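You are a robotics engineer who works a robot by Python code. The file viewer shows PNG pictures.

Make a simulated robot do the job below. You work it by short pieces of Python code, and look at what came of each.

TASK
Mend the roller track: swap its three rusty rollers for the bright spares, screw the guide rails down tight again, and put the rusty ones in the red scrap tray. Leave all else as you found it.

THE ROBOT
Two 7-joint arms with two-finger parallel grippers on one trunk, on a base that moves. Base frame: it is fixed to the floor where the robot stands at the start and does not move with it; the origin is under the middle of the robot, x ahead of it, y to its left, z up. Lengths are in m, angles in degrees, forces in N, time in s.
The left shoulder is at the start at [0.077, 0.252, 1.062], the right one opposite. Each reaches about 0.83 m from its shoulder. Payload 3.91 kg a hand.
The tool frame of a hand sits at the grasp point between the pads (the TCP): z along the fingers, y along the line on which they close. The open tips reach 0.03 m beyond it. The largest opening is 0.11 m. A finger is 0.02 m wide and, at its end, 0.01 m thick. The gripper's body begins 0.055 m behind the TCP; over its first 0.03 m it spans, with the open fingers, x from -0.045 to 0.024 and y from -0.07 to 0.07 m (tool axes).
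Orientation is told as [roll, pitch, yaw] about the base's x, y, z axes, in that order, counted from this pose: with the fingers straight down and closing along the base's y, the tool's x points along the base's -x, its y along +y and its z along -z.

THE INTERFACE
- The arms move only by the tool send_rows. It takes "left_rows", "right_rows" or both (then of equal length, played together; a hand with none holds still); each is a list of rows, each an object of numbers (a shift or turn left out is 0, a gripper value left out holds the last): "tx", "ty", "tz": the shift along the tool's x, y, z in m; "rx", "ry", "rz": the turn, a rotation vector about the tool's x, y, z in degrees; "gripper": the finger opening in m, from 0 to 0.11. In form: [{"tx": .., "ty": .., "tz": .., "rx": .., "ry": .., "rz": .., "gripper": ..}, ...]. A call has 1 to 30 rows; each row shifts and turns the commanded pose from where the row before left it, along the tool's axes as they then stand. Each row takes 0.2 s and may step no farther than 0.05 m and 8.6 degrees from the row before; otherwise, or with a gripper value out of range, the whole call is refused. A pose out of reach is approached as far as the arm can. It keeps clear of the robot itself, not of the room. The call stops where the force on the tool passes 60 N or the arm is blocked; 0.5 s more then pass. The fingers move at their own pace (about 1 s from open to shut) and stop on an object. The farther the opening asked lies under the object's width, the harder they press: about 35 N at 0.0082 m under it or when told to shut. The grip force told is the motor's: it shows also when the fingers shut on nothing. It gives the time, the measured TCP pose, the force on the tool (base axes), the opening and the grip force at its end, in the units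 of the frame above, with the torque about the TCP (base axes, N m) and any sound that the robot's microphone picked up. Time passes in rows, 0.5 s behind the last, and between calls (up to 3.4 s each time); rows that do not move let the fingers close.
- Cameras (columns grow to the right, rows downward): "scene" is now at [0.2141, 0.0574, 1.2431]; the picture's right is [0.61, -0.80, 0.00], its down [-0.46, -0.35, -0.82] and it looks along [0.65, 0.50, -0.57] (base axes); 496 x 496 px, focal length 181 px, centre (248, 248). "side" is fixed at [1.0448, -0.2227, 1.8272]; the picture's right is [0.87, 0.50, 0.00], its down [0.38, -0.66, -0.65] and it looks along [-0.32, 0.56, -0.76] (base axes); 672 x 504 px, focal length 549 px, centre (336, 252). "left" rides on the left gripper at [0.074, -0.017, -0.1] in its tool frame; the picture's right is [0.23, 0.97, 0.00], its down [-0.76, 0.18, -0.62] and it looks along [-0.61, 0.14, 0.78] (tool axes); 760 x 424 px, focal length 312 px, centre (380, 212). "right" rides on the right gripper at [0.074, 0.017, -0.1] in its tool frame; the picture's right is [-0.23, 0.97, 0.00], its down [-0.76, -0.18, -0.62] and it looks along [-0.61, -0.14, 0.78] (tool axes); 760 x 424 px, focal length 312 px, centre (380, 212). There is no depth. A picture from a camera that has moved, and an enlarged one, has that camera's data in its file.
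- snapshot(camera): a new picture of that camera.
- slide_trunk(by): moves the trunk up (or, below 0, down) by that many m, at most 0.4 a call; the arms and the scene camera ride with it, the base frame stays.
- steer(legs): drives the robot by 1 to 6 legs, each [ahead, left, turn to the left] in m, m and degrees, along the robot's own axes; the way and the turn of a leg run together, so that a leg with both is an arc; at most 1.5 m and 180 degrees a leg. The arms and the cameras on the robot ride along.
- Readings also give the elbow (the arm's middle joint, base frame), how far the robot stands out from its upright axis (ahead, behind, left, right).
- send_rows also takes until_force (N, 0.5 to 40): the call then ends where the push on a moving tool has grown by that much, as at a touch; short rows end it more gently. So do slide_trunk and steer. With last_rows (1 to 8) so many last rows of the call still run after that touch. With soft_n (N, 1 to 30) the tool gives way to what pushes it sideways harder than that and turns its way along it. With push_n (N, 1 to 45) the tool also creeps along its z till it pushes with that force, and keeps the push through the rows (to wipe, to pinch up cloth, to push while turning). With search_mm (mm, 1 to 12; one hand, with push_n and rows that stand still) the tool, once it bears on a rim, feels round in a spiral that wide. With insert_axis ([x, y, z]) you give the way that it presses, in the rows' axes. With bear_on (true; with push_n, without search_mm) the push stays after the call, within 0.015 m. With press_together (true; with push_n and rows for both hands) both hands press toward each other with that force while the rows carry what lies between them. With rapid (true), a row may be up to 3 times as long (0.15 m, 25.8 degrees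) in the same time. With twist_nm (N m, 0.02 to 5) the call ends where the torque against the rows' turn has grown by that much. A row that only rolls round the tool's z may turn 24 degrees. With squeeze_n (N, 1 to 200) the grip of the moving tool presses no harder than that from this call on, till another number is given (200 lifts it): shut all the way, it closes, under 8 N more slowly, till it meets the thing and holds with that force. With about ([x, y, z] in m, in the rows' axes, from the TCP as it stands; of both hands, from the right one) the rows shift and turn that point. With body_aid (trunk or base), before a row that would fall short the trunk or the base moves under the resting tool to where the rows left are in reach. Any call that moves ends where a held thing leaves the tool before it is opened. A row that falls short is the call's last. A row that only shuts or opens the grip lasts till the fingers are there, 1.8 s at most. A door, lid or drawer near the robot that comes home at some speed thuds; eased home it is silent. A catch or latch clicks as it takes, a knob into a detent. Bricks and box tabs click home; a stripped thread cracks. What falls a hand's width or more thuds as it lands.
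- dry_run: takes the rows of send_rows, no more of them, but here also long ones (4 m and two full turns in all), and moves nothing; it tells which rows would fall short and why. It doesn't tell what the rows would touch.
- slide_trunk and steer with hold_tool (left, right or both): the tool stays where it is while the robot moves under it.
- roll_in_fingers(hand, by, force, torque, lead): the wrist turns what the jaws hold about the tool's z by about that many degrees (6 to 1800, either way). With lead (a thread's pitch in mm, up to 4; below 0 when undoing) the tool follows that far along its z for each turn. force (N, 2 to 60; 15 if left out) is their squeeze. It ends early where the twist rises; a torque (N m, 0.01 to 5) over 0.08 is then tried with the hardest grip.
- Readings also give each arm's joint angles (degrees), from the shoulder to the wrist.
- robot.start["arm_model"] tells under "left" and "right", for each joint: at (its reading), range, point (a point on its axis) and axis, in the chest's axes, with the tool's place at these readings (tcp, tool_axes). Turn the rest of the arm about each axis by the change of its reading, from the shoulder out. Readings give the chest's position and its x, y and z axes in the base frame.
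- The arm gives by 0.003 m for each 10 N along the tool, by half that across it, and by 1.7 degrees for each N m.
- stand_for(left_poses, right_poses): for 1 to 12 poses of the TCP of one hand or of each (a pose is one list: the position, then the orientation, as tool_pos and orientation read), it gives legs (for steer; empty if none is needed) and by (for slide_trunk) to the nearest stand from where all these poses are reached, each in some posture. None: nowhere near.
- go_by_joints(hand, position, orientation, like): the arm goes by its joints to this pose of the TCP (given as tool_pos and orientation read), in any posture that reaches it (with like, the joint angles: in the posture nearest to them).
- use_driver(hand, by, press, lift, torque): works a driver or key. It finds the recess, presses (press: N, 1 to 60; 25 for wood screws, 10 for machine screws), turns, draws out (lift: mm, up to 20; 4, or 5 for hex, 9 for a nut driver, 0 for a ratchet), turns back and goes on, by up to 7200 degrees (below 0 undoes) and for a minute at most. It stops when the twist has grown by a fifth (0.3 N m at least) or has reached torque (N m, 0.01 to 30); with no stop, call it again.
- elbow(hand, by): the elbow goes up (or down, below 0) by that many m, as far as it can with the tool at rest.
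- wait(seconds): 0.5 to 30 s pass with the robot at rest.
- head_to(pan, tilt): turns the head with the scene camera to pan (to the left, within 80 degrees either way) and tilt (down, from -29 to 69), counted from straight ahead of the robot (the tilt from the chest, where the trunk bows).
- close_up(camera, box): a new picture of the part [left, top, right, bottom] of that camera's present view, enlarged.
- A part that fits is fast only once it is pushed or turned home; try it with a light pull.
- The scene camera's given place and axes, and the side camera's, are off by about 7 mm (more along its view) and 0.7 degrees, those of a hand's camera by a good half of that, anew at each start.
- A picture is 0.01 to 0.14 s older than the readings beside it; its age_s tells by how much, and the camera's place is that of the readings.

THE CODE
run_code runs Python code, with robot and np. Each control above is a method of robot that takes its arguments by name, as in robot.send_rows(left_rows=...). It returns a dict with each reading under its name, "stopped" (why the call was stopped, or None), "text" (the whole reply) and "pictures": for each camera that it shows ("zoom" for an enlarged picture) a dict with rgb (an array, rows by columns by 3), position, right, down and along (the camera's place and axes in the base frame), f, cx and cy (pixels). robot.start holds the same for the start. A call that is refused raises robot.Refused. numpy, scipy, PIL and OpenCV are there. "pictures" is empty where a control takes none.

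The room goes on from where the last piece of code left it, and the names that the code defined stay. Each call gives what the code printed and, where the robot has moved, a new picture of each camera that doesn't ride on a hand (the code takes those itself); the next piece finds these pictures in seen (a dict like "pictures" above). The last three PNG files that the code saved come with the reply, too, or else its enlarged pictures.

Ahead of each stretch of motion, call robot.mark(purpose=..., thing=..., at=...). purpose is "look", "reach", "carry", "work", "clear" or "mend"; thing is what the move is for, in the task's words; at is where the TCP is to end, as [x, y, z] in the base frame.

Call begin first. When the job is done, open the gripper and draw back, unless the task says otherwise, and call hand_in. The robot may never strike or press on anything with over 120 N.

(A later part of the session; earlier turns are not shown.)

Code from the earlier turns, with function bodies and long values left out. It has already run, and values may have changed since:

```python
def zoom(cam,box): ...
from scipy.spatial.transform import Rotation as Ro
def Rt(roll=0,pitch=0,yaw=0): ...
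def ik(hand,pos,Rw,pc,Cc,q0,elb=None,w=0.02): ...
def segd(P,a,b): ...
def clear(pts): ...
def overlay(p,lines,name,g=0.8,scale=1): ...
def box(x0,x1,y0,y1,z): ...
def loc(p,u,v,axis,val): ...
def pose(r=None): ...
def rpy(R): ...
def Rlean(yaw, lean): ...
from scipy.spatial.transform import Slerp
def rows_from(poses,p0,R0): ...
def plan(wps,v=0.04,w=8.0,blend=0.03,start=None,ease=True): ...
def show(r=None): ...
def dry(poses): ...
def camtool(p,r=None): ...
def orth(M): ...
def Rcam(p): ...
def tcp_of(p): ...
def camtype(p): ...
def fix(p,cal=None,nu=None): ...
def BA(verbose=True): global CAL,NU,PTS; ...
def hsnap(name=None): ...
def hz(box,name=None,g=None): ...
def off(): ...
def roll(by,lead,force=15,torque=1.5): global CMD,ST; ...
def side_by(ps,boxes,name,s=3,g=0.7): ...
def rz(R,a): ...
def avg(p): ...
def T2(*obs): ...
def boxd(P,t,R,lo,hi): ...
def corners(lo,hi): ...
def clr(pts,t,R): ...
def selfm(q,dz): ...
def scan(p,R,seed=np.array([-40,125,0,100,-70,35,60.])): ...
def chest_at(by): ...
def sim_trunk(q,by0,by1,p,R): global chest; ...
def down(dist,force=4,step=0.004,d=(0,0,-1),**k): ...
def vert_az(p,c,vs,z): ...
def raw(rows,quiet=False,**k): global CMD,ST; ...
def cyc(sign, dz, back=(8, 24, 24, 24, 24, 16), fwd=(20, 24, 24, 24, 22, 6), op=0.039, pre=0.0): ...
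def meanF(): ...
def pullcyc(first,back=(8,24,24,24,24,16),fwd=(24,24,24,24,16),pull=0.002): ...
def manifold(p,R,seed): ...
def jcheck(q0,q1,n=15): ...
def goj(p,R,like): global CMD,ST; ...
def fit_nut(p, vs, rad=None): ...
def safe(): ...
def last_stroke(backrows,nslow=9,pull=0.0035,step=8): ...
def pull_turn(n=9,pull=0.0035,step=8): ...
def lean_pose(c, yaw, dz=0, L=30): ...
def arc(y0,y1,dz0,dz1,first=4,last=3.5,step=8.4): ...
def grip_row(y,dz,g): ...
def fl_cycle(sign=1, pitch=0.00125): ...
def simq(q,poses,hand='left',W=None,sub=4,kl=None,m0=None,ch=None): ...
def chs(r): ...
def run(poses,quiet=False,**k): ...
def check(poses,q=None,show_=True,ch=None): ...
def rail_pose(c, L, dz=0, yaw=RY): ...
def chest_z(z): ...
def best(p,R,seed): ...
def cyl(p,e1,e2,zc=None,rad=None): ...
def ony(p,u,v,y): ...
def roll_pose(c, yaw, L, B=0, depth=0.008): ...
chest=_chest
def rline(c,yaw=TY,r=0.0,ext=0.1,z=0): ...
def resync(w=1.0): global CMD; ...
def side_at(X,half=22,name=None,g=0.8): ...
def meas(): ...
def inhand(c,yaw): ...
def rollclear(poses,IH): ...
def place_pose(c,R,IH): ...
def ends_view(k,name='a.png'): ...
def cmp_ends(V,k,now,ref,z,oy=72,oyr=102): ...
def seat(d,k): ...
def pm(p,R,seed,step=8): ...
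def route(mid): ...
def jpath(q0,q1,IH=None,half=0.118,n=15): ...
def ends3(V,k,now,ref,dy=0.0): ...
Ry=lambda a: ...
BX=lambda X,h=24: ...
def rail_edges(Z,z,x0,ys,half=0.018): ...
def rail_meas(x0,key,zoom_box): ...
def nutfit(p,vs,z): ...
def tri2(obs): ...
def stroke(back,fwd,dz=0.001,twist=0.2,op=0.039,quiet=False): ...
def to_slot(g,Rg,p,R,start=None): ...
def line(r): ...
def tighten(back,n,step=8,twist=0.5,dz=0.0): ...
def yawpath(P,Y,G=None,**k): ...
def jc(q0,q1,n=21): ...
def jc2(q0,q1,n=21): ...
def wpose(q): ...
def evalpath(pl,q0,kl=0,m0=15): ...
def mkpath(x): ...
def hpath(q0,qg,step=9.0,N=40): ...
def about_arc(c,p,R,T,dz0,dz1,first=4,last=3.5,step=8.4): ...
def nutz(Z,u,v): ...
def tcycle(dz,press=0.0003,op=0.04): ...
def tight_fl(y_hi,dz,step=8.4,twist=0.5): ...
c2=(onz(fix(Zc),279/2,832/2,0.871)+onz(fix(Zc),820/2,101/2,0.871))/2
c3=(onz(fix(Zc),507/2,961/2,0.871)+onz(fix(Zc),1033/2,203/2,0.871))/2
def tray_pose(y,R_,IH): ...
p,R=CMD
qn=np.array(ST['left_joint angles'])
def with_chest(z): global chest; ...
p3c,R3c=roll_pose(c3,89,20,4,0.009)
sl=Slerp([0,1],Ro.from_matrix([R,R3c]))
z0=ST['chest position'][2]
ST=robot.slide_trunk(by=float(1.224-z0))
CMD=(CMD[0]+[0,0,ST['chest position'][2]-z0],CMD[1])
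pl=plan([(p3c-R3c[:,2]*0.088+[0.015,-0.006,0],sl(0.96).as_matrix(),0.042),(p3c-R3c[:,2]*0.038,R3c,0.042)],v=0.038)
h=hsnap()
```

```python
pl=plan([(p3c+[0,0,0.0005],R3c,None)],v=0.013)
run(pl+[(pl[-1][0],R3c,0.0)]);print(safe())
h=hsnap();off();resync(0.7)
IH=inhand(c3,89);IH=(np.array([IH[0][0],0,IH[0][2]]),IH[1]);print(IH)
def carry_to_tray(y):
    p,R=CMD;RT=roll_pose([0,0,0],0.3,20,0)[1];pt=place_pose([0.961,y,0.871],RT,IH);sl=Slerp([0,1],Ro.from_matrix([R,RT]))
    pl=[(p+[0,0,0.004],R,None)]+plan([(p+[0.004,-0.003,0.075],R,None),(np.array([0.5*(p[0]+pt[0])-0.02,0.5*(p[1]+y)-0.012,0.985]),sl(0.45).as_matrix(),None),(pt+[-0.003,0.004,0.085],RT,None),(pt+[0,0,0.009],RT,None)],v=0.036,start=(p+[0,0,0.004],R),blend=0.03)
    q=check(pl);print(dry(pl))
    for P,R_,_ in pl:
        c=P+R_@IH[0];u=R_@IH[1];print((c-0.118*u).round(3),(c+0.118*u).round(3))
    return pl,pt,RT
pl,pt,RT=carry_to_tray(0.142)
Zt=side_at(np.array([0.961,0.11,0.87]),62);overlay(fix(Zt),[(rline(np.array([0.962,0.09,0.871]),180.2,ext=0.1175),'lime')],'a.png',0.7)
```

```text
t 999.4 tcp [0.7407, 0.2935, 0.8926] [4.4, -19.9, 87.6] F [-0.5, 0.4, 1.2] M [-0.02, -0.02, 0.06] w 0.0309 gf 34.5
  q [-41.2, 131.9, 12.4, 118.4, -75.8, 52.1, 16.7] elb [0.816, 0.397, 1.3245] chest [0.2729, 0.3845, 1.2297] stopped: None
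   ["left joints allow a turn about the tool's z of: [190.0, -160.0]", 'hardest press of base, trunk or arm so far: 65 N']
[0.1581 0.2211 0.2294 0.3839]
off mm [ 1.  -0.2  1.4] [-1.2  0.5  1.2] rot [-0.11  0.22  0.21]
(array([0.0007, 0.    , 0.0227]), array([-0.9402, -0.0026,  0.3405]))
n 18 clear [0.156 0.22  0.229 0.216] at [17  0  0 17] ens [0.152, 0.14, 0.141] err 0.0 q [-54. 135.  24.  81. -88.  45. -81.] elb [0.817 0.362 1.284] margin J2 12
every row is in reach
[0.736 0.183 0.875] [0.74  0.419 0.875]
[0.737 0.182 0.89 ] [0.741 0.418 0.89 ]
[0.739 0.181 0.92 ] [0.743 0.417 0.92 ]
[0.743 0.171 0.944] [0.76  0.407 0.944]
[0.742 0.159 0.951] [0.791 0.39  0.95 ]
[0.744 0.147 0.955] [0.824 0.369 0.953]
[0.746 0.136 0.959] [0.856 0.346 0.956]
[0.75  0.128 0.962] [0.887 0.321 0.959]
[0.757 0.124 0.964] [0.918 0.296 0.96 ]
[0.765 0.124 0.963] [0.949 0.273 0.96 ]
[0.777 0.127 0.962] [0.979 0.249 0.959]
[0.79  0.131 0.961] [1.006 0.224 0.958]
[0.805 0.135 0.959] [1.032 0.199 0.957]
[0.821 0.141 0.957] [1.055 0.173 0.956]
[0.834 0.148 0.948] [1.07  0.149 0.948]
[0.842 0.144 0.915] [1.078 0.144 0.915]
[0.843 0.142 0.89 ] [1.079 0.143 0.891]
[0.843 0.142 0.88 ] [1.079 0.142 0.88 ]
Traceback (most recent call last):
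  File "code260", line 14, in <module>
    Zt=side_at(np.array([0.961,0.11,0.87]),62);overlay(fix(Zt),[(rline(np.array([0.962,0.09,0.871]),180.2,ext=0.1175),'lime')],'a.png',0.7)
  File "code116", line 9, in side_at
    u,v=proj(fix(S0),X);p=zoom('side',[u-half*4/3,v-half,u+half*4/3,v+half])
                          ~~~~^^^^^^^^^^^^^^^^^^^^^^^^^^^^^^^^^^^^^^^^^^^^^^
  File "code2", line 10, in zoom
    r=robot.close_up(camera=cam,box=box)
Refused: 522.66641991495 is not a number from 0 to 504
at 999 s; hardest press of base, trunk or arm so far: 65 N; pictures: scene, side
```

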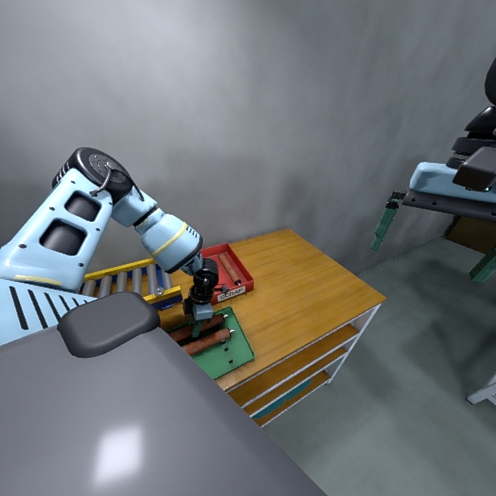

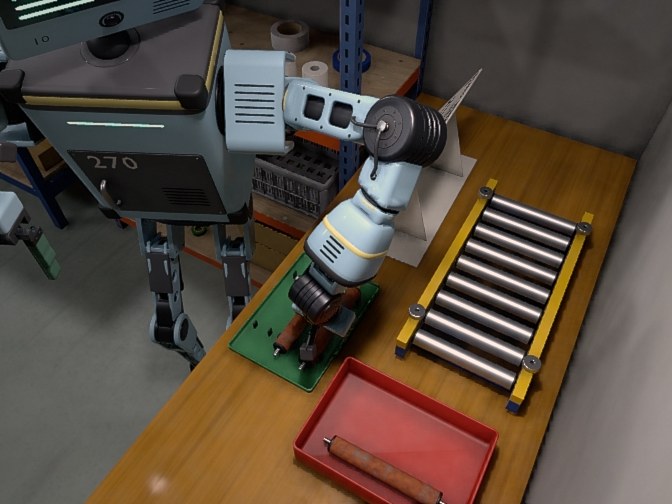

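```python
Zt=zoom('side',[280,350,500,504]);overlay(fix(Zt),[(rline(np.array([0.962,0.09,0.871]),180.2,ext=0.1175),'lime')]+[(rline(np.array([0.962,y,0.8545]),180.2,ext=0.12),'cyan') for y in (0.226,)],'a.png',0.7,scale=2)
```

```text
at 999 s; hardest press of base, trunk or arm so far: 65 N; pictures: a.png
```

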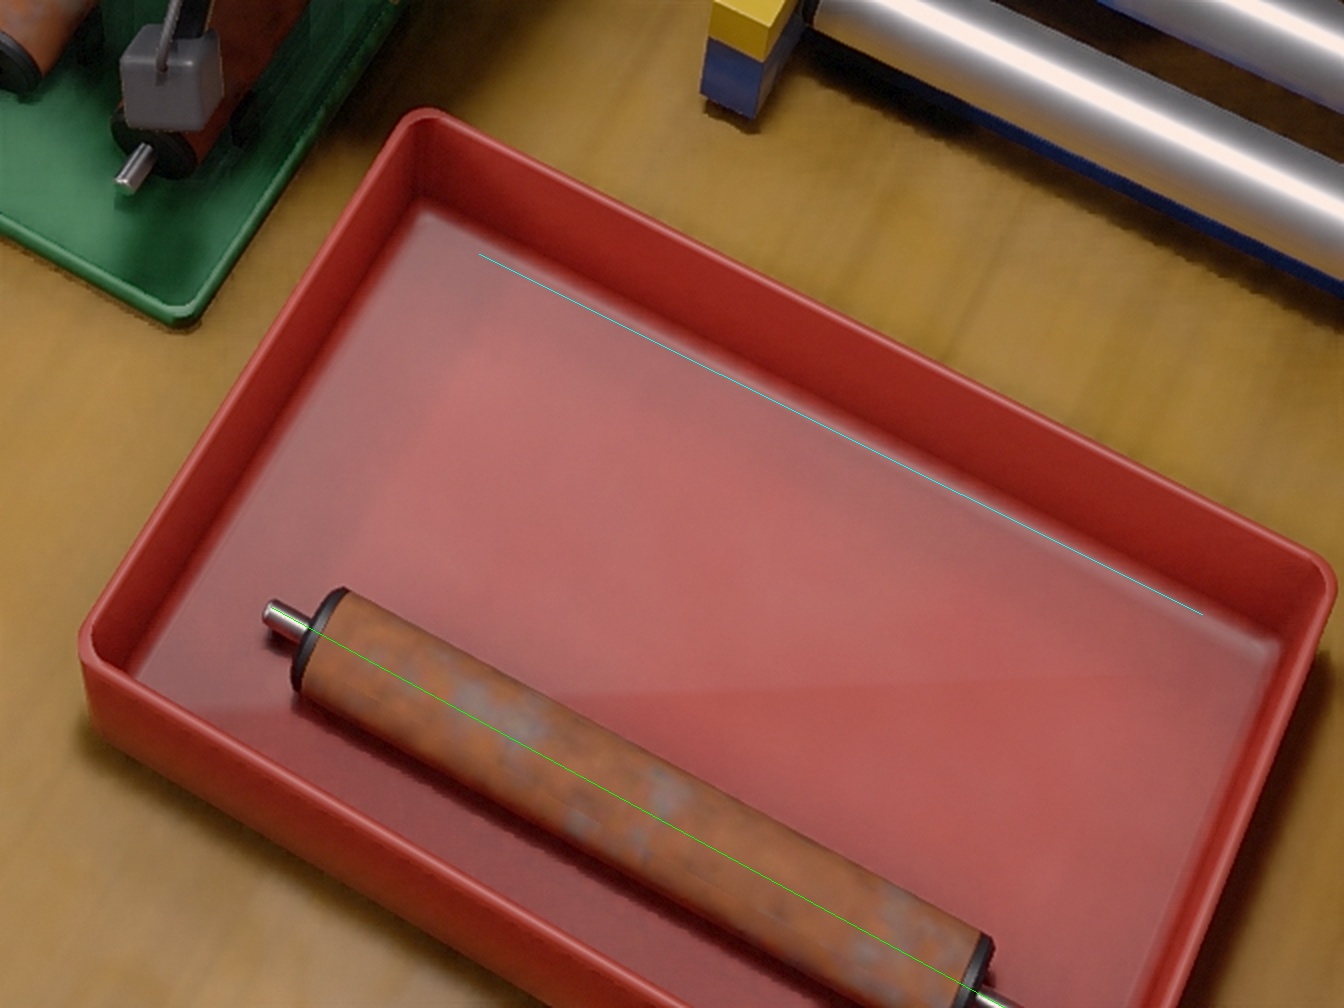

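```python
robot.mark(purpose='carry',thing='second rusty roller',at=[float(a) for a in pt])
run(pl);print(safe())
if not ST['stopped'] and ST['left_width']>0.02:
    down(0.014,force=4,step=0.003)
h=hsnap('a.png');off();t,R_=meas();print(t+R_@IH[0])
```

```text
t 1003.4 tcp [0.9539, 0.1395, 0.9019] [0.0, -20.3, 0.2] F [0.9, 0.6, -2.7] M [-0.02, 0.03, 0.01] w 0.0309 gf 35.0
  q [-53.3, 135.3, 23.5, 80.7, -87.1, 44.5, -81.2] elb [0.8131, 0.3615, 1.2834] chest [0.2732, 0.3843, 1.2297] stopped: None
   ["left joints allow a turn about the tool's z of: [90.0, -260.0]", 'hardest press of base, trunk or arm so far: 65 N']
[0.1592 0.3751 0.2296 0.216 ]
t 1005.0 tcp [0.9535, 0.1424, 0.8924] [0.0, -20.1, 0.3] F [-0.5, 0.4, -2.7] M [0.03, 0.01, -0.03] w 0.0309 gf 34.9
  q [-54.1, 134.7, 24.4, 80.6, -88.2, 44.5, -80.7] elb [0.8172, 0.3621, 1.2775] chest [0.2723, 0.3829, 1.2264] stopped: stopped in row 5 (left hand): the force on the tool changed by as much as was asked; the commanded pose now lies on the row's line, as far along as the tool got
   ["left joints allow a turn about the tool's z of: [90.0, -250.0]", 'hardest press of base, trunk or arm so far: 65 N', "stopped in row 5 (left hand): the force on the tool changed by as much as was asked; the commanded pose now lies on the row's line, as far along as the tool got"]
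off mm [0. 0. 0.] [-1.  -1.6  1.1] rot [ 0.05  0.13 -0.13]
[0.9601 0.1417 0.8714]
at 1005 s; hardest press of base, trunk or arm so far: 65 N; pictures: scene, side, a.png
```

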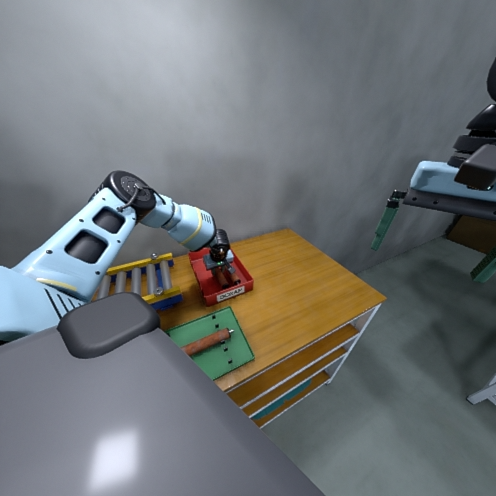

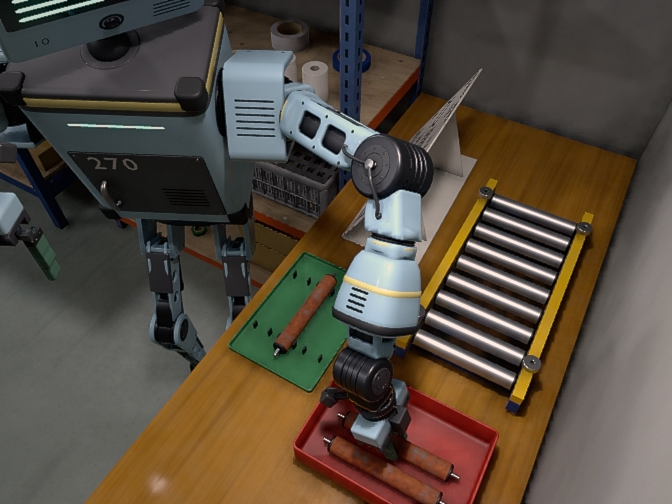

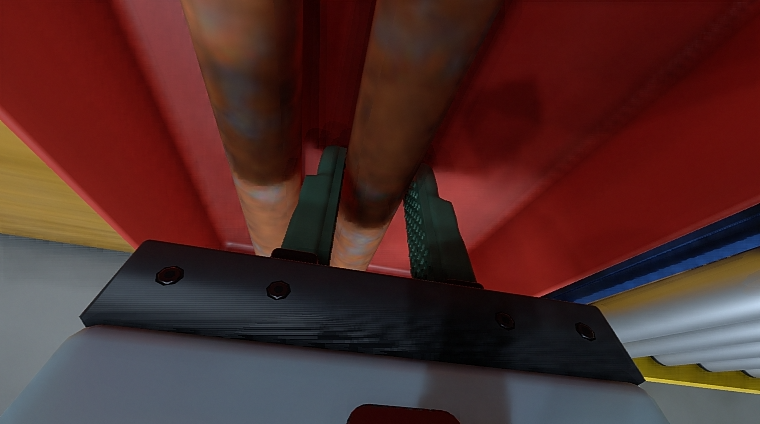

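```python
resync();p,R=CMD
p2c,R2c=roll_pose(c2,89,20,6,0.009)
sl=Slerp([0,1],Ro.from_matrix([R,R2c]))
pl=plan([(p-R[:,2]*0.045,R,0.039),(np.array([0.88,0.18,0.975]),sl(0.25).as_matrix(),0.042),(p2c-R2c[:,2]*0.088+[0.015,-0.006,0],sl(0.96).as_matrix(),0.042),(p2c-R2c[:,2]*0.038,R2c,0.042)],v=0.038,blend=0.025)
q=check(pl+plan([(p2c,R2c,None)],start=pl[-1][:2]))
o=simq(ST['left_joint angles'],pl);cm=min(clr(pts,P[0],P[1])[0] for (qq,pts,e),P in zip(o,pl))
for P,R_,g_ in pl: print((P+R_@[0,0,0.03]).round(3),g_)
if cm>0.07:
    robot.mark(purpose='clear',thing='second rusty roller',at=[float(a) for a in p-R[:,2]*0.045])
    run([(p,R,0.039)],quiet=True)
    robot.mark(purpose='reach',thing='third rusty roller',at=[float(a) for a in p2c])
    run(pl);print(safe())
    h=hsnap();off();resync();h['cmd']=(CMD[0].copy(),CMD[1].copy())
    overlay(fix(h),[(rline(c2,89,r=0,z=0.016),'lime'),(rline(c2,89,r=0.016),'cyan'),(rline(c2,89,r=-0.016),'cyan')],'a.png',scale=2)
    check(plan([(p2c,R2c,None)]))
```

```text
n 18 clear [0.157 0.218 0.231 0.222] at [ 0 17  0  0] ens [0.156, 0.131, 0.128] err 0.0 q [-43. 137.  15. 126. -78.  48.  27.] elb [0.806 0.365 1.324] margin J2 10
[0.957 0.142 0.881] 0.039
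[0.944 0.145 0.908] 0.042
[0.924 0.159 0.923] 0.042
[0.903 0.174 0.937] 0.042
[0.88  0.188 0.945] 0.042
[0.858 0.2   0.946] 0.042
[0.834 0.211 0.946] 0.042
[0.811 0.222 0.946] 0.042
[0.787 0.233 0.946] 0.042
[0.763 0.244 0.945] 0.042
[0.739 0.254 0.945] 0.042
[0.716 0.264 0.944] 0.042
[0.695 0.278 0.93 ] 0.042
[0.685 0.289 0.908] 0.042
[0.681 0.293 0.898] 0.042
t 1009.0 tcp [0.6831, 0.2815, 0.9243] [6.1, -19.7, 86.9] F [0.9, -0.9, -0.6] M [0.0, 0.03, -0.04] w 0.0417 gf 0.1
  q [-40.0, 132.6, 19.8, 126.2, -75.3, 56.0, 25.7] elb [0.8137, 0.3889, 1.3311] chest [0.2723, 0.3843, 1.2288] stopped: None
   ["left joints allow a turn about the tool's z of: [200.0, -150.0]", 'hardest press of base, trunk or arm so far: 65 N']
[0.1684 0.2325 0.2297 0.4372]
off mm [-0.8 -1.5 -1.8] [-0.6 -1.2 -2.4] rot [-0.26 -0.36 -0.01]
n 3 clear [0.162 0.218 0.23  0.438] at [2 2 0 0] ens [0.159, 0.141, 0.144] err 0.0 q [-45. 133.  19. 126. -80.  52.  28.] elb [0.816 0.38  1.311] margin J2 14
at 1009 s; hardest press of base, trunk or arm so far: 65 N; pictures: scene, side, a.png
```

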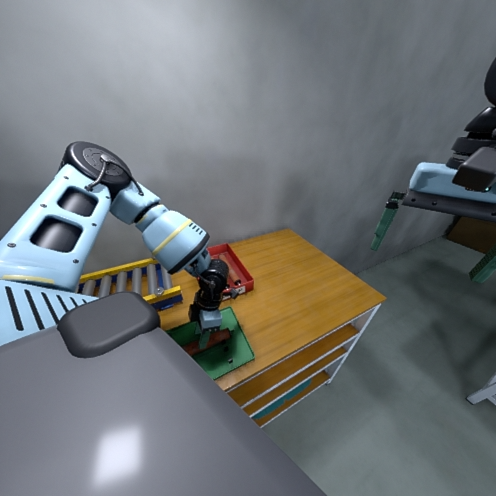

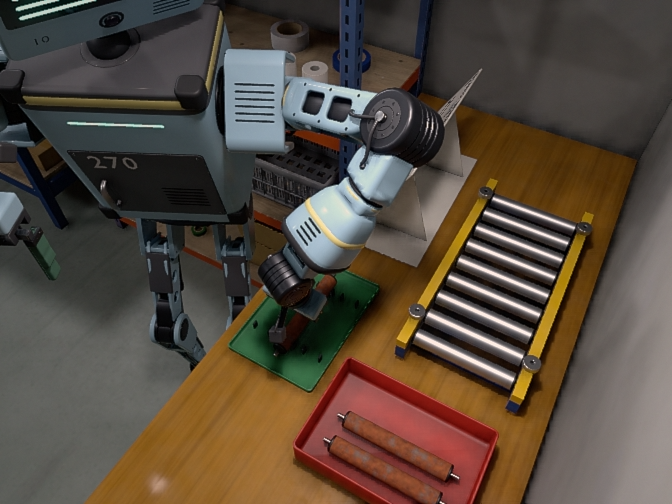

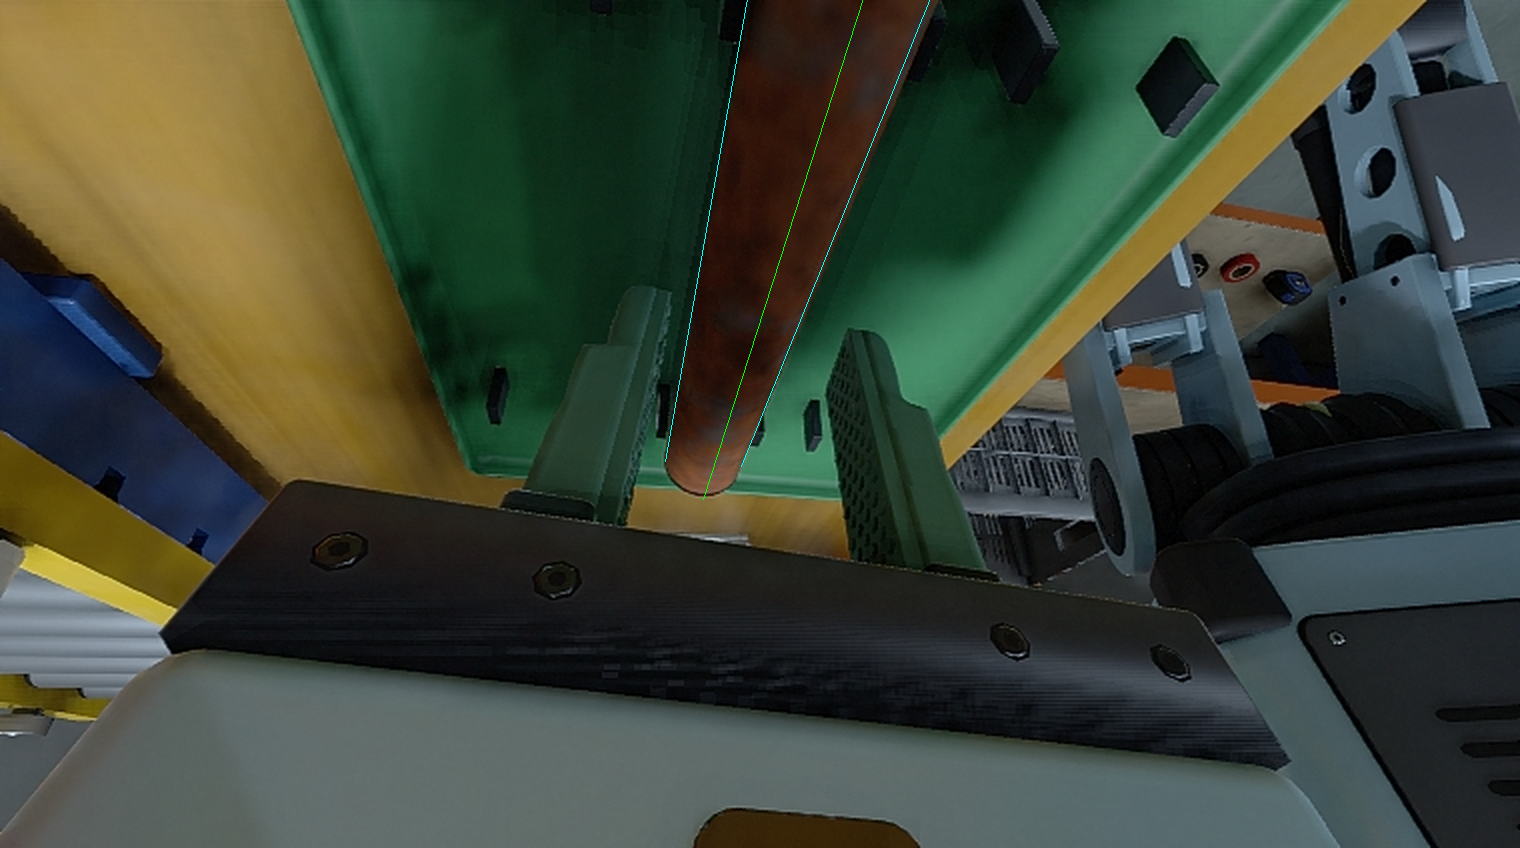

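```python
print(p2c, R2c, c2)
print(pose())
print(CMD)
```

```text
[0.6804 0.2961 0.8906] [[-0.0521 -0.9944 -0.0922]
 [-0.9389  0.0174  0.3437]
 [-0.3401  0.1045 -0.9345]] [0.6785 0.3033 0.871 ]
(array([0.6831, 0.2815, 0.9243]), array([[-0.0509, -0.9948, -0.088 ],
       [-0.9401,  0.018 ,  0.3404],
       [-0.3371,  0.1   , -0.9361]]))
(array([0.6832, 0.2816, 0.924 ]), array([[-0.0505, -0.9949, -0.0872],
       [-0.9403,  0.018 ,  0.3399],
       [-0.3366,  0.0991, -0.9364]]))
at 1009 s; hardest press of base, trunk or arm so far: 65 N; pictures: none, as the robot has not moved
```

```python
robot.mark(purpose='reach',thing='third rusty roller',at=[float(x) for x in p2c])
pl=plan([(p2c,R2c,None)],v=0.013); check(pl)
r=run(pl+[(pl[-1][0],R2c,0.0)])
hsnap('g3.png');off();resync(0.7)
IH=inhand(c2,89); print(IH); IH=(np.array([IH[0][0],0,IH[0][2]]),IH[1])
print(safe())
pl,pt,RT=carry_to_tray(0.192); print(pt)
```

```text
n 5 clear [0.162 0.218 0.23  0.438] at [4 4 0 0] ens [0.159, 0.14, 0.144] err 0.0 q [-45. 133.  19. 126. -80.  52.  28.] elb [0.816 0.38  1.311] margin J2 14
t 1011.0 tcp [0.6803, 0.2979, 0.8898] [6.5, -20.0, 86.7] F [1.6, 0.9, 0.2] M [0.05, 0.01, -0.03] w 0.0313 gf 34.4
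  q [-45.2, 132.9, 18.3, 125.7, -80.0, 51.7, 27.7] elb [0.82, 0.3799, 1.313] chest [0.2724, 0.3844, 1.2288] stopped: None
   ["left joints allow a turn about the tool's z of: [200.0, -150.0]", 'hardest press of base, trunk or arm so far: 65 N']
off mm [-0.1  1.8 -0.8] [-1.6  2.5  1.7] rot [-0.05  0.15 -0.03]
(array([ 0.0022, -0.001 ,  0.0206]), array([-0.9395,  0.0009,  0.3426]))
[0.1607 0.2162 0.2296 0.438 ]
n 18 clear [0.137 0.216 0.23  0.214] at [17  0  0 17] ens [0.136, 0.122, 0.126] err 0.0 q [-48. 127.  21.  89. -96.  45. -78.] elb [0.829 0.409 1.289] margin J2 14
every row is in reach
[0.676 0.185 0.875] [0.68  0.421 0.875]
[0.677 0.184 0.891] [0.681 0.42  0.891]
[0.678 0.183 0.921] [0.683 0.419 0.921]
[0.685 0.176 0.945] [0.702 0.411 0.944]
[0.69  0.167 0.952] [0.738 0.398 0.95 ]
[0.698 0.16  0.957] [0.777 0.382 0.953]
[0.706 0.154 0.961] [0.815 0.363 0.956]
[0.715 0.15  0.964] [0.852 0.343 0.96 ]
[0.727 0.15  0.966] [0.888 0.322 0.961]
[0.741 0.154 0.966] [0.924 0.303 0.96 ]
[0.757 0.161 0.964] [0.959 0.284 0.959]
[0.775 0.169 0.962] [0.991 0.263 0.958]
[0.795 0.177 0.96 ] [1.022 0.241 0.957]
[0.817 0.186 0.958] [1.05  0.219 0.956]
[0.834 0.196 0.948] [1.07  0.198 0.948]
[0.842 0.193 0.915] [1.078 0.195 0.915]
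[0.843 0.192 0.891] [1.079 0.193 0.89 ]
[0.843 0.191 0.88 ] [1.079 0.193 0.88 ]
[0.956  0.192  0.8911]
at 1011 s; hardest press of base, trunk or arm so far: 65 N; pictures: scene, side, g3.png
```

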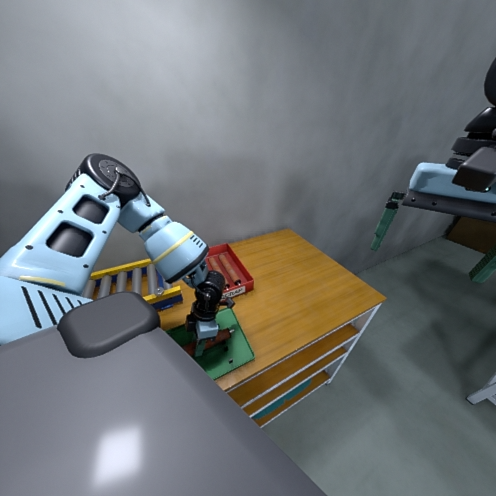

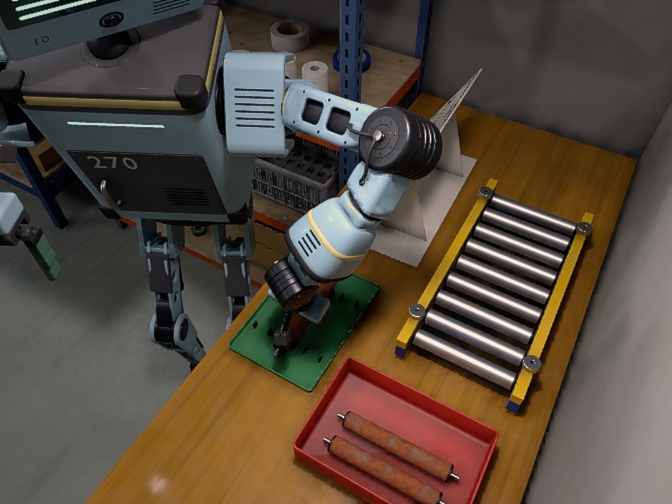

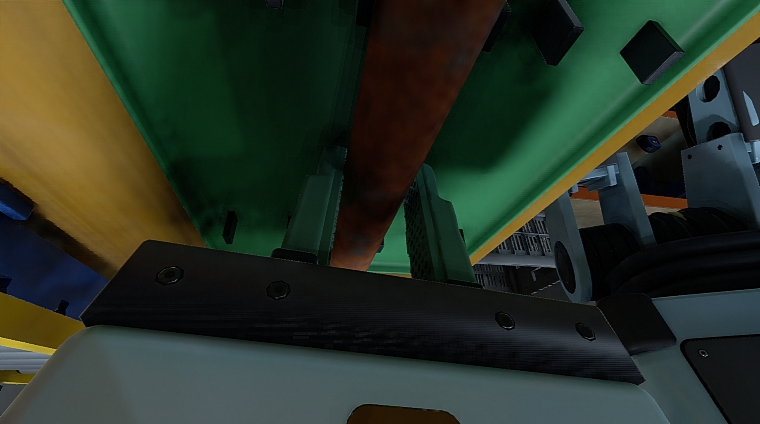

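```python
robot.mark(purpose='carry',thing='third rusty roller',at=[float(x) for x in pt])
r=run(pl)
hsnap('g4.png');off()
print(safe())
```

```text
t 1015.0 tcp [0.9584, 0.1905, 0.8979] [-0.2, -19.9, 0.3] F [-0.6, 0.4, -3.1] M [-0.01, 0.05, -0.05] w 0.0313 gf 34.8
  q [-48.0, 126.9, 20.7, 88.7, -95.1, 44.8, -78.9] elb [0.8277, 0.4067, 1.2886] chest [0.2726, 0.3837, 1.2274] stopped: None
   ["left joints allow a turn about the tool's z of: [90.0, -250.0]", 'hardest press of base, trunk or arm so far: 65 N']
off mm [ 2.4 -1.5 -2.2] [ 1.5 -1.4 -2.6] rot [-0.23  0.28 -0.16]
[0.1365 0.3321 0.2302 0.211 ]
at 1015 s; hardest press of base, trunk or arm so far: 65 N; pictures: scene, side, g4.png
```

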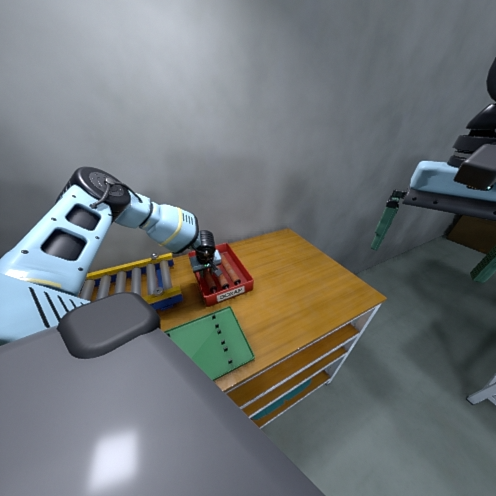

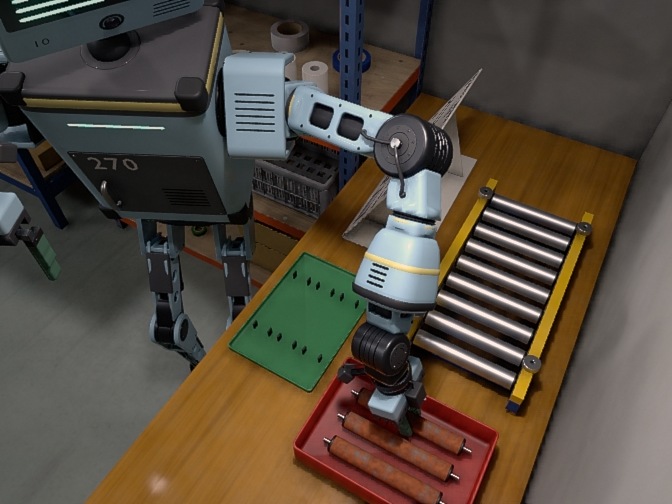

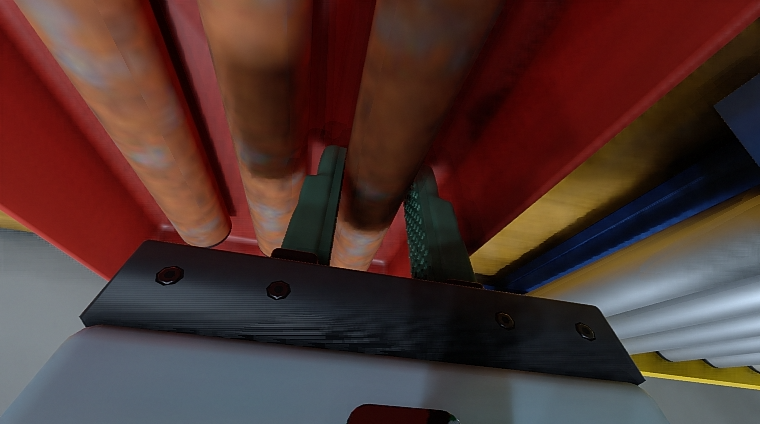

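```python
r=down(0.014,force=4,step=0.003)
hsnap('g5.png');off()
```

```text
t 1016.5 tcp [0.9574, 0.1931, 0.8921] [0.0, -20.0, 0.4] F [-0.5, -1.0, -3.0] M [-0.02, 0.06, 0.04] w 0.0313 gf 34.7
  q [-49.0, 127.3, 20.6, 88.5, -95.6, 44.1, -77.9] elb [0.8279, 0.4035, 1.2815] chest [0.2724, 0.3836, 1.2273] stopped: stopped in row 5 (left hand): the force on the tool changed by as much as was asked; the commanded pose now lies on the row's line, as far along as the tool got
   ["left joints allow a turn about the tool's z of: [90.0, -250.0]", 'hardest press of base, trunk or arm so far: 65 N', "stopped in row 5 (left hand): the force on the tool changed by as much as was asked; the commanded pose now lies on the row's line, as far along as the tool got"]
off mm [0. 0. 0.] [-0.9 -1.   0.5] rot [ 0.05  0.15 -0.09]
at 1016 s; hardest press of base, trunk or arm so far: 65 N; pictures: scene, side, g5.png
```

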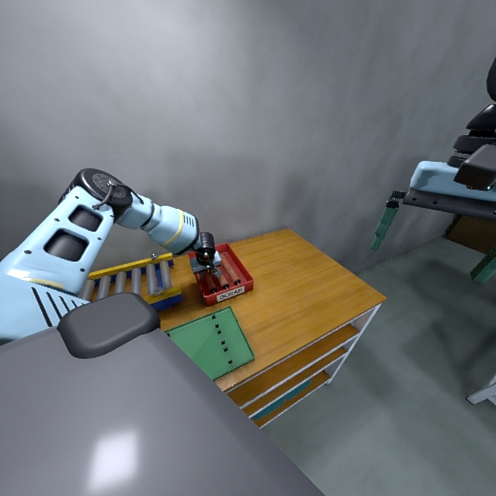

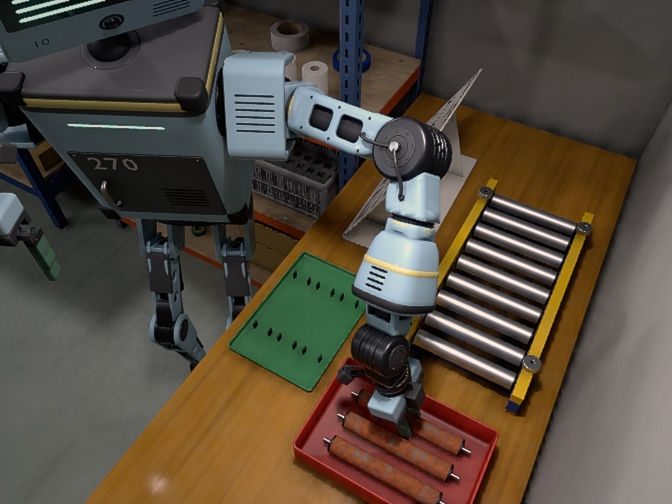

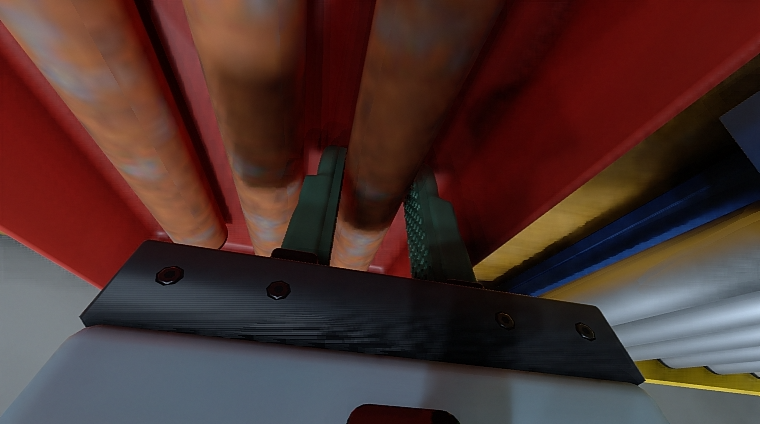

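```python
p,R=CMD
z=R[:,2]
pe=np.array([0.885,0.165,1.03])
rel=[(p,R,0.038)]
pl=plan([(p-0.055*z+[0,0,0.005],R,None),(pe,R,0.06)],v=0.035,blend=0.03)
check(pl);print(dry(rel+pl))
for P,_,g in pl: print(P.round(3),g)
```

```text
n 7 clear [0.138 0.311 0.23  0.216] at [0 3 0 0] ens [0.138, 0.137, 0.116] err 0.0 q [-27. 129.  21. 104. -89.  61. -74.] elb [0.809 0.433 1.361] margin J2 18
every row is in reach
[0.953 0.193 0.905] None
[0.945 0.193 0.929] None
[0.933 0.189 0.957] 0.06
[0.917 0.182 0.981] 0.06
[0.901 0.173 1.006] 0.06
[0.89  0.168 1.023] 0.06
[0.885 0.165 1.03 ] 0.06
at 1016 s; hardest press of base, trunk or arm so far: 65 N; pictures: scene, side
```

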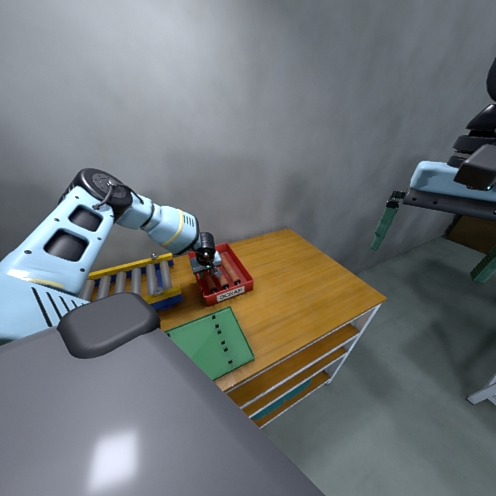

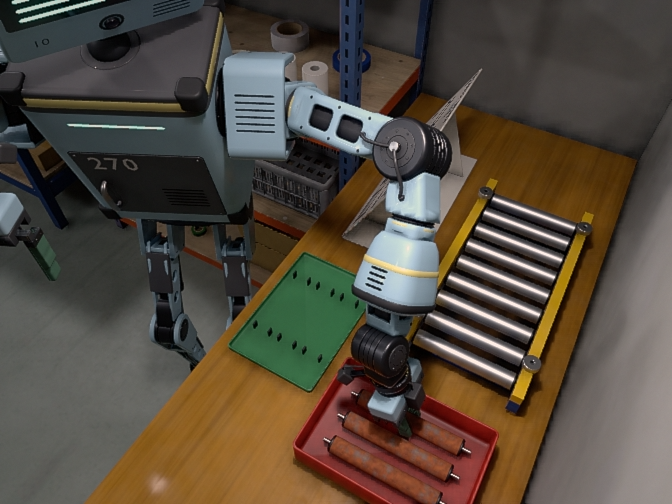

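```python
pe=np.array([0.80,0.12,1.05])
pl=plan([(p-0.055*z+[0,0,0.005],R,None),(np.array([0.90,0.172,1.005]),R,None),(pe,R,0.08)],v=0.036,blend=0.03)
q=check(pl);d=dry(rel+pl);print(d)
o=simq(np.array(ST['left_joint angles'],float),pl,kl=0,m0=15)
C=np.array([clr(pts,P,R_) for (qq,pts,e),(P,R_,_) in zip(o,pl)])
print(C.min(0))
if C.min()>0.1 and 'every row' in str(d):
    robot.mark(purpose='clear',thing='third rusty roller',at=[float(x) for x in pe])
    r=run(rel+pl)
    hsnap('g6.png');off();print(safe())
```

```text
n 9 clear [0.138 0.311 0.23  0.217] at [0 2 0 0] ens [0.138, 0.137, 0.117] err 0.0 q [-29. 139.  29. 109. -85.  64. -63.] elb [0.782 0.38  1.388] margin J2 8
every row is in reach
[0.1382 0.3113 0.2303 0.217 ]
t 1019.2 tcp [0.8014, 0.1195, 1.0516] [0.1, -19.9, 0.3] F [0.8, 0.1, -0.3] M [-0.01, -0.01, 0.0] w 0.0799 gf 0.0
  q [-32.1, 136.5, 33.0, 108.2, -86.8, 67.5, -62.9] elb [0.7881, 0.3879, 1.375] chest [0.273, 0.3853, 1.2289] stopped: None
   ["left joints allow a turn about the tool's z of: [100.0, -230.0]", 'hardest press of base, trunk or arm so far: 65 N']
off mm [ 1.4 -0.5  1.6] [ 0.4 -0.4  2.9] rot [ 0.03  0.21 -0.15]
[0.1929 0.3617 0.2286 0.368 ]
at 1019 s; hardest press of base, trunk or arm so far: 65 N; pictures: scene, side, g6.png
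```

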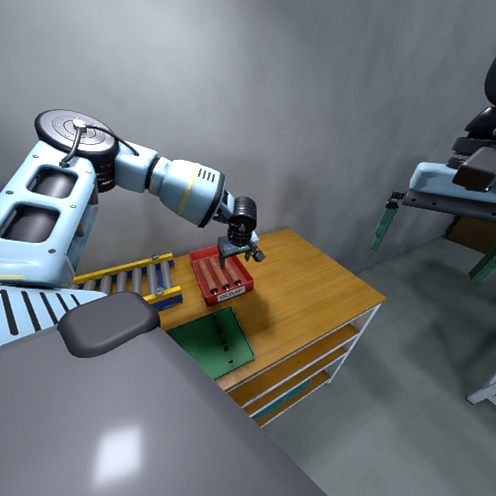

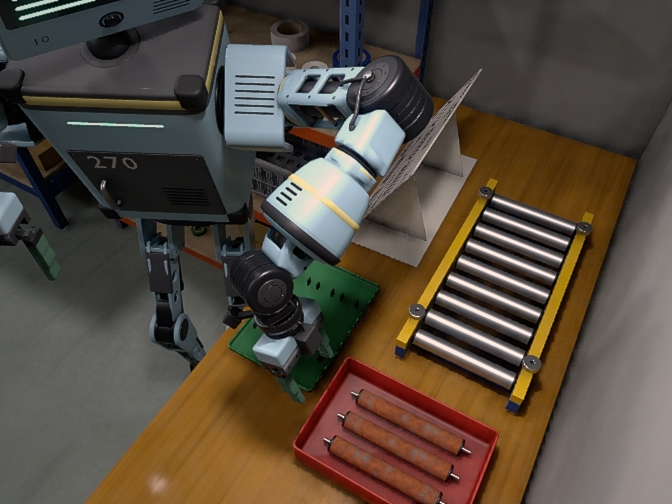

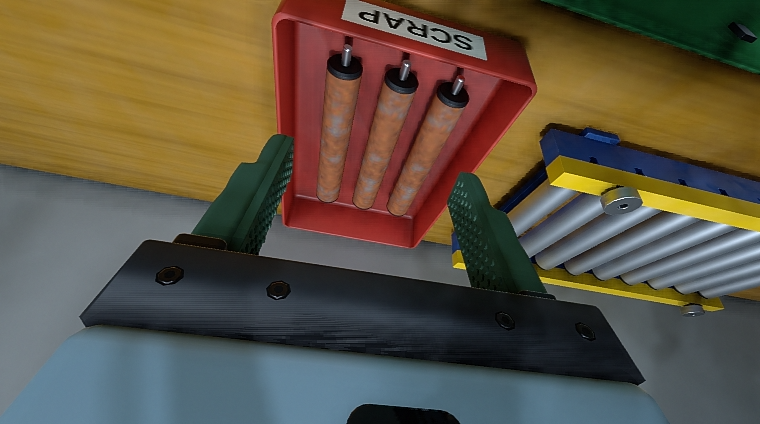

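```python
from PIL import Image
a=robot.start['pictures']['side']['rgb'];b=robot.snapshot(camera='side')['pictures']['side']['rgb']
Image.fromarray(np.hstack([a,b]).astype('uint8')).save('cmp.png')
z1=robot.close_up(camera='side',box=[380,165,620,425])['pictures']['zoom']['rgb']
Image.fromarray(z1.astype('uint8')).save('trk.png')
z2=robot.close_up(camera='left',box=[440,110,760,330])['pictures']['zoom']['rgb']
Image.fromarray(z2.astype('uint8')).rotate(180).save('trk2.png')
```

```text
at 1019 s; hardest press of base, trunk or arm so far: 65 N; pictures: cmp.png, trk.png, trk2.png
```

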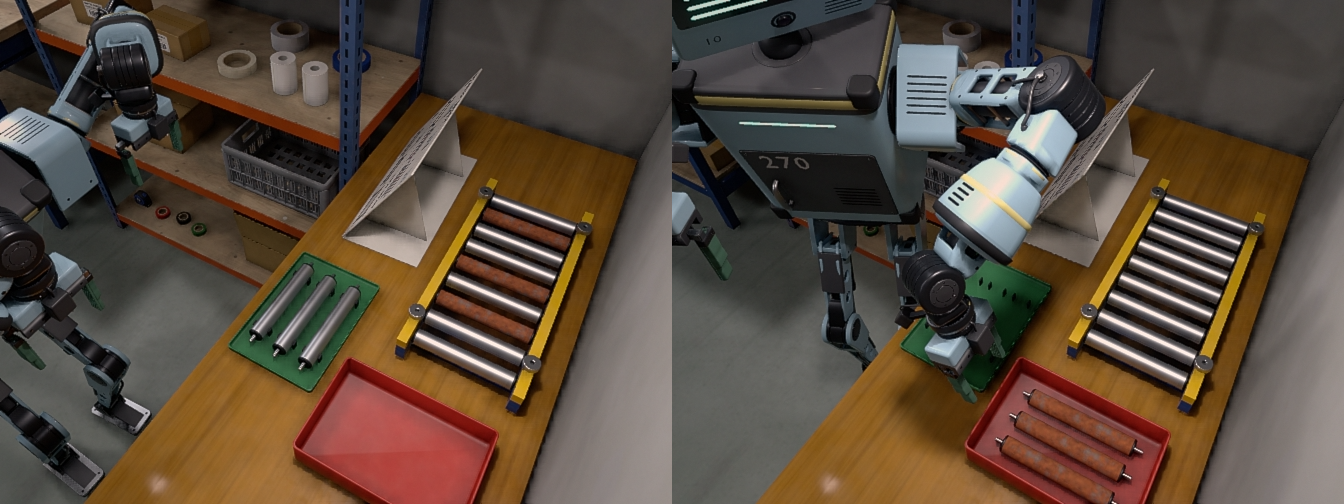

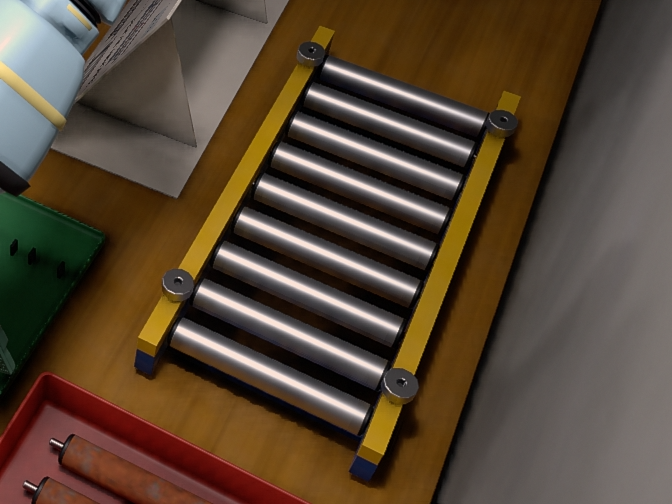

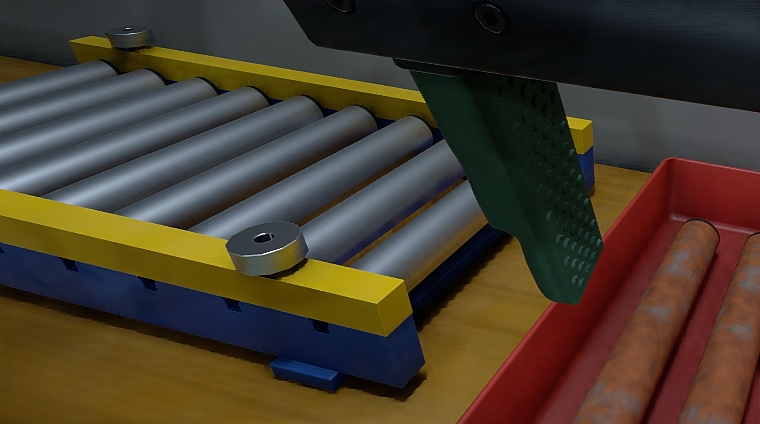

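Request:
hand_in()

```text
Handed in.
```

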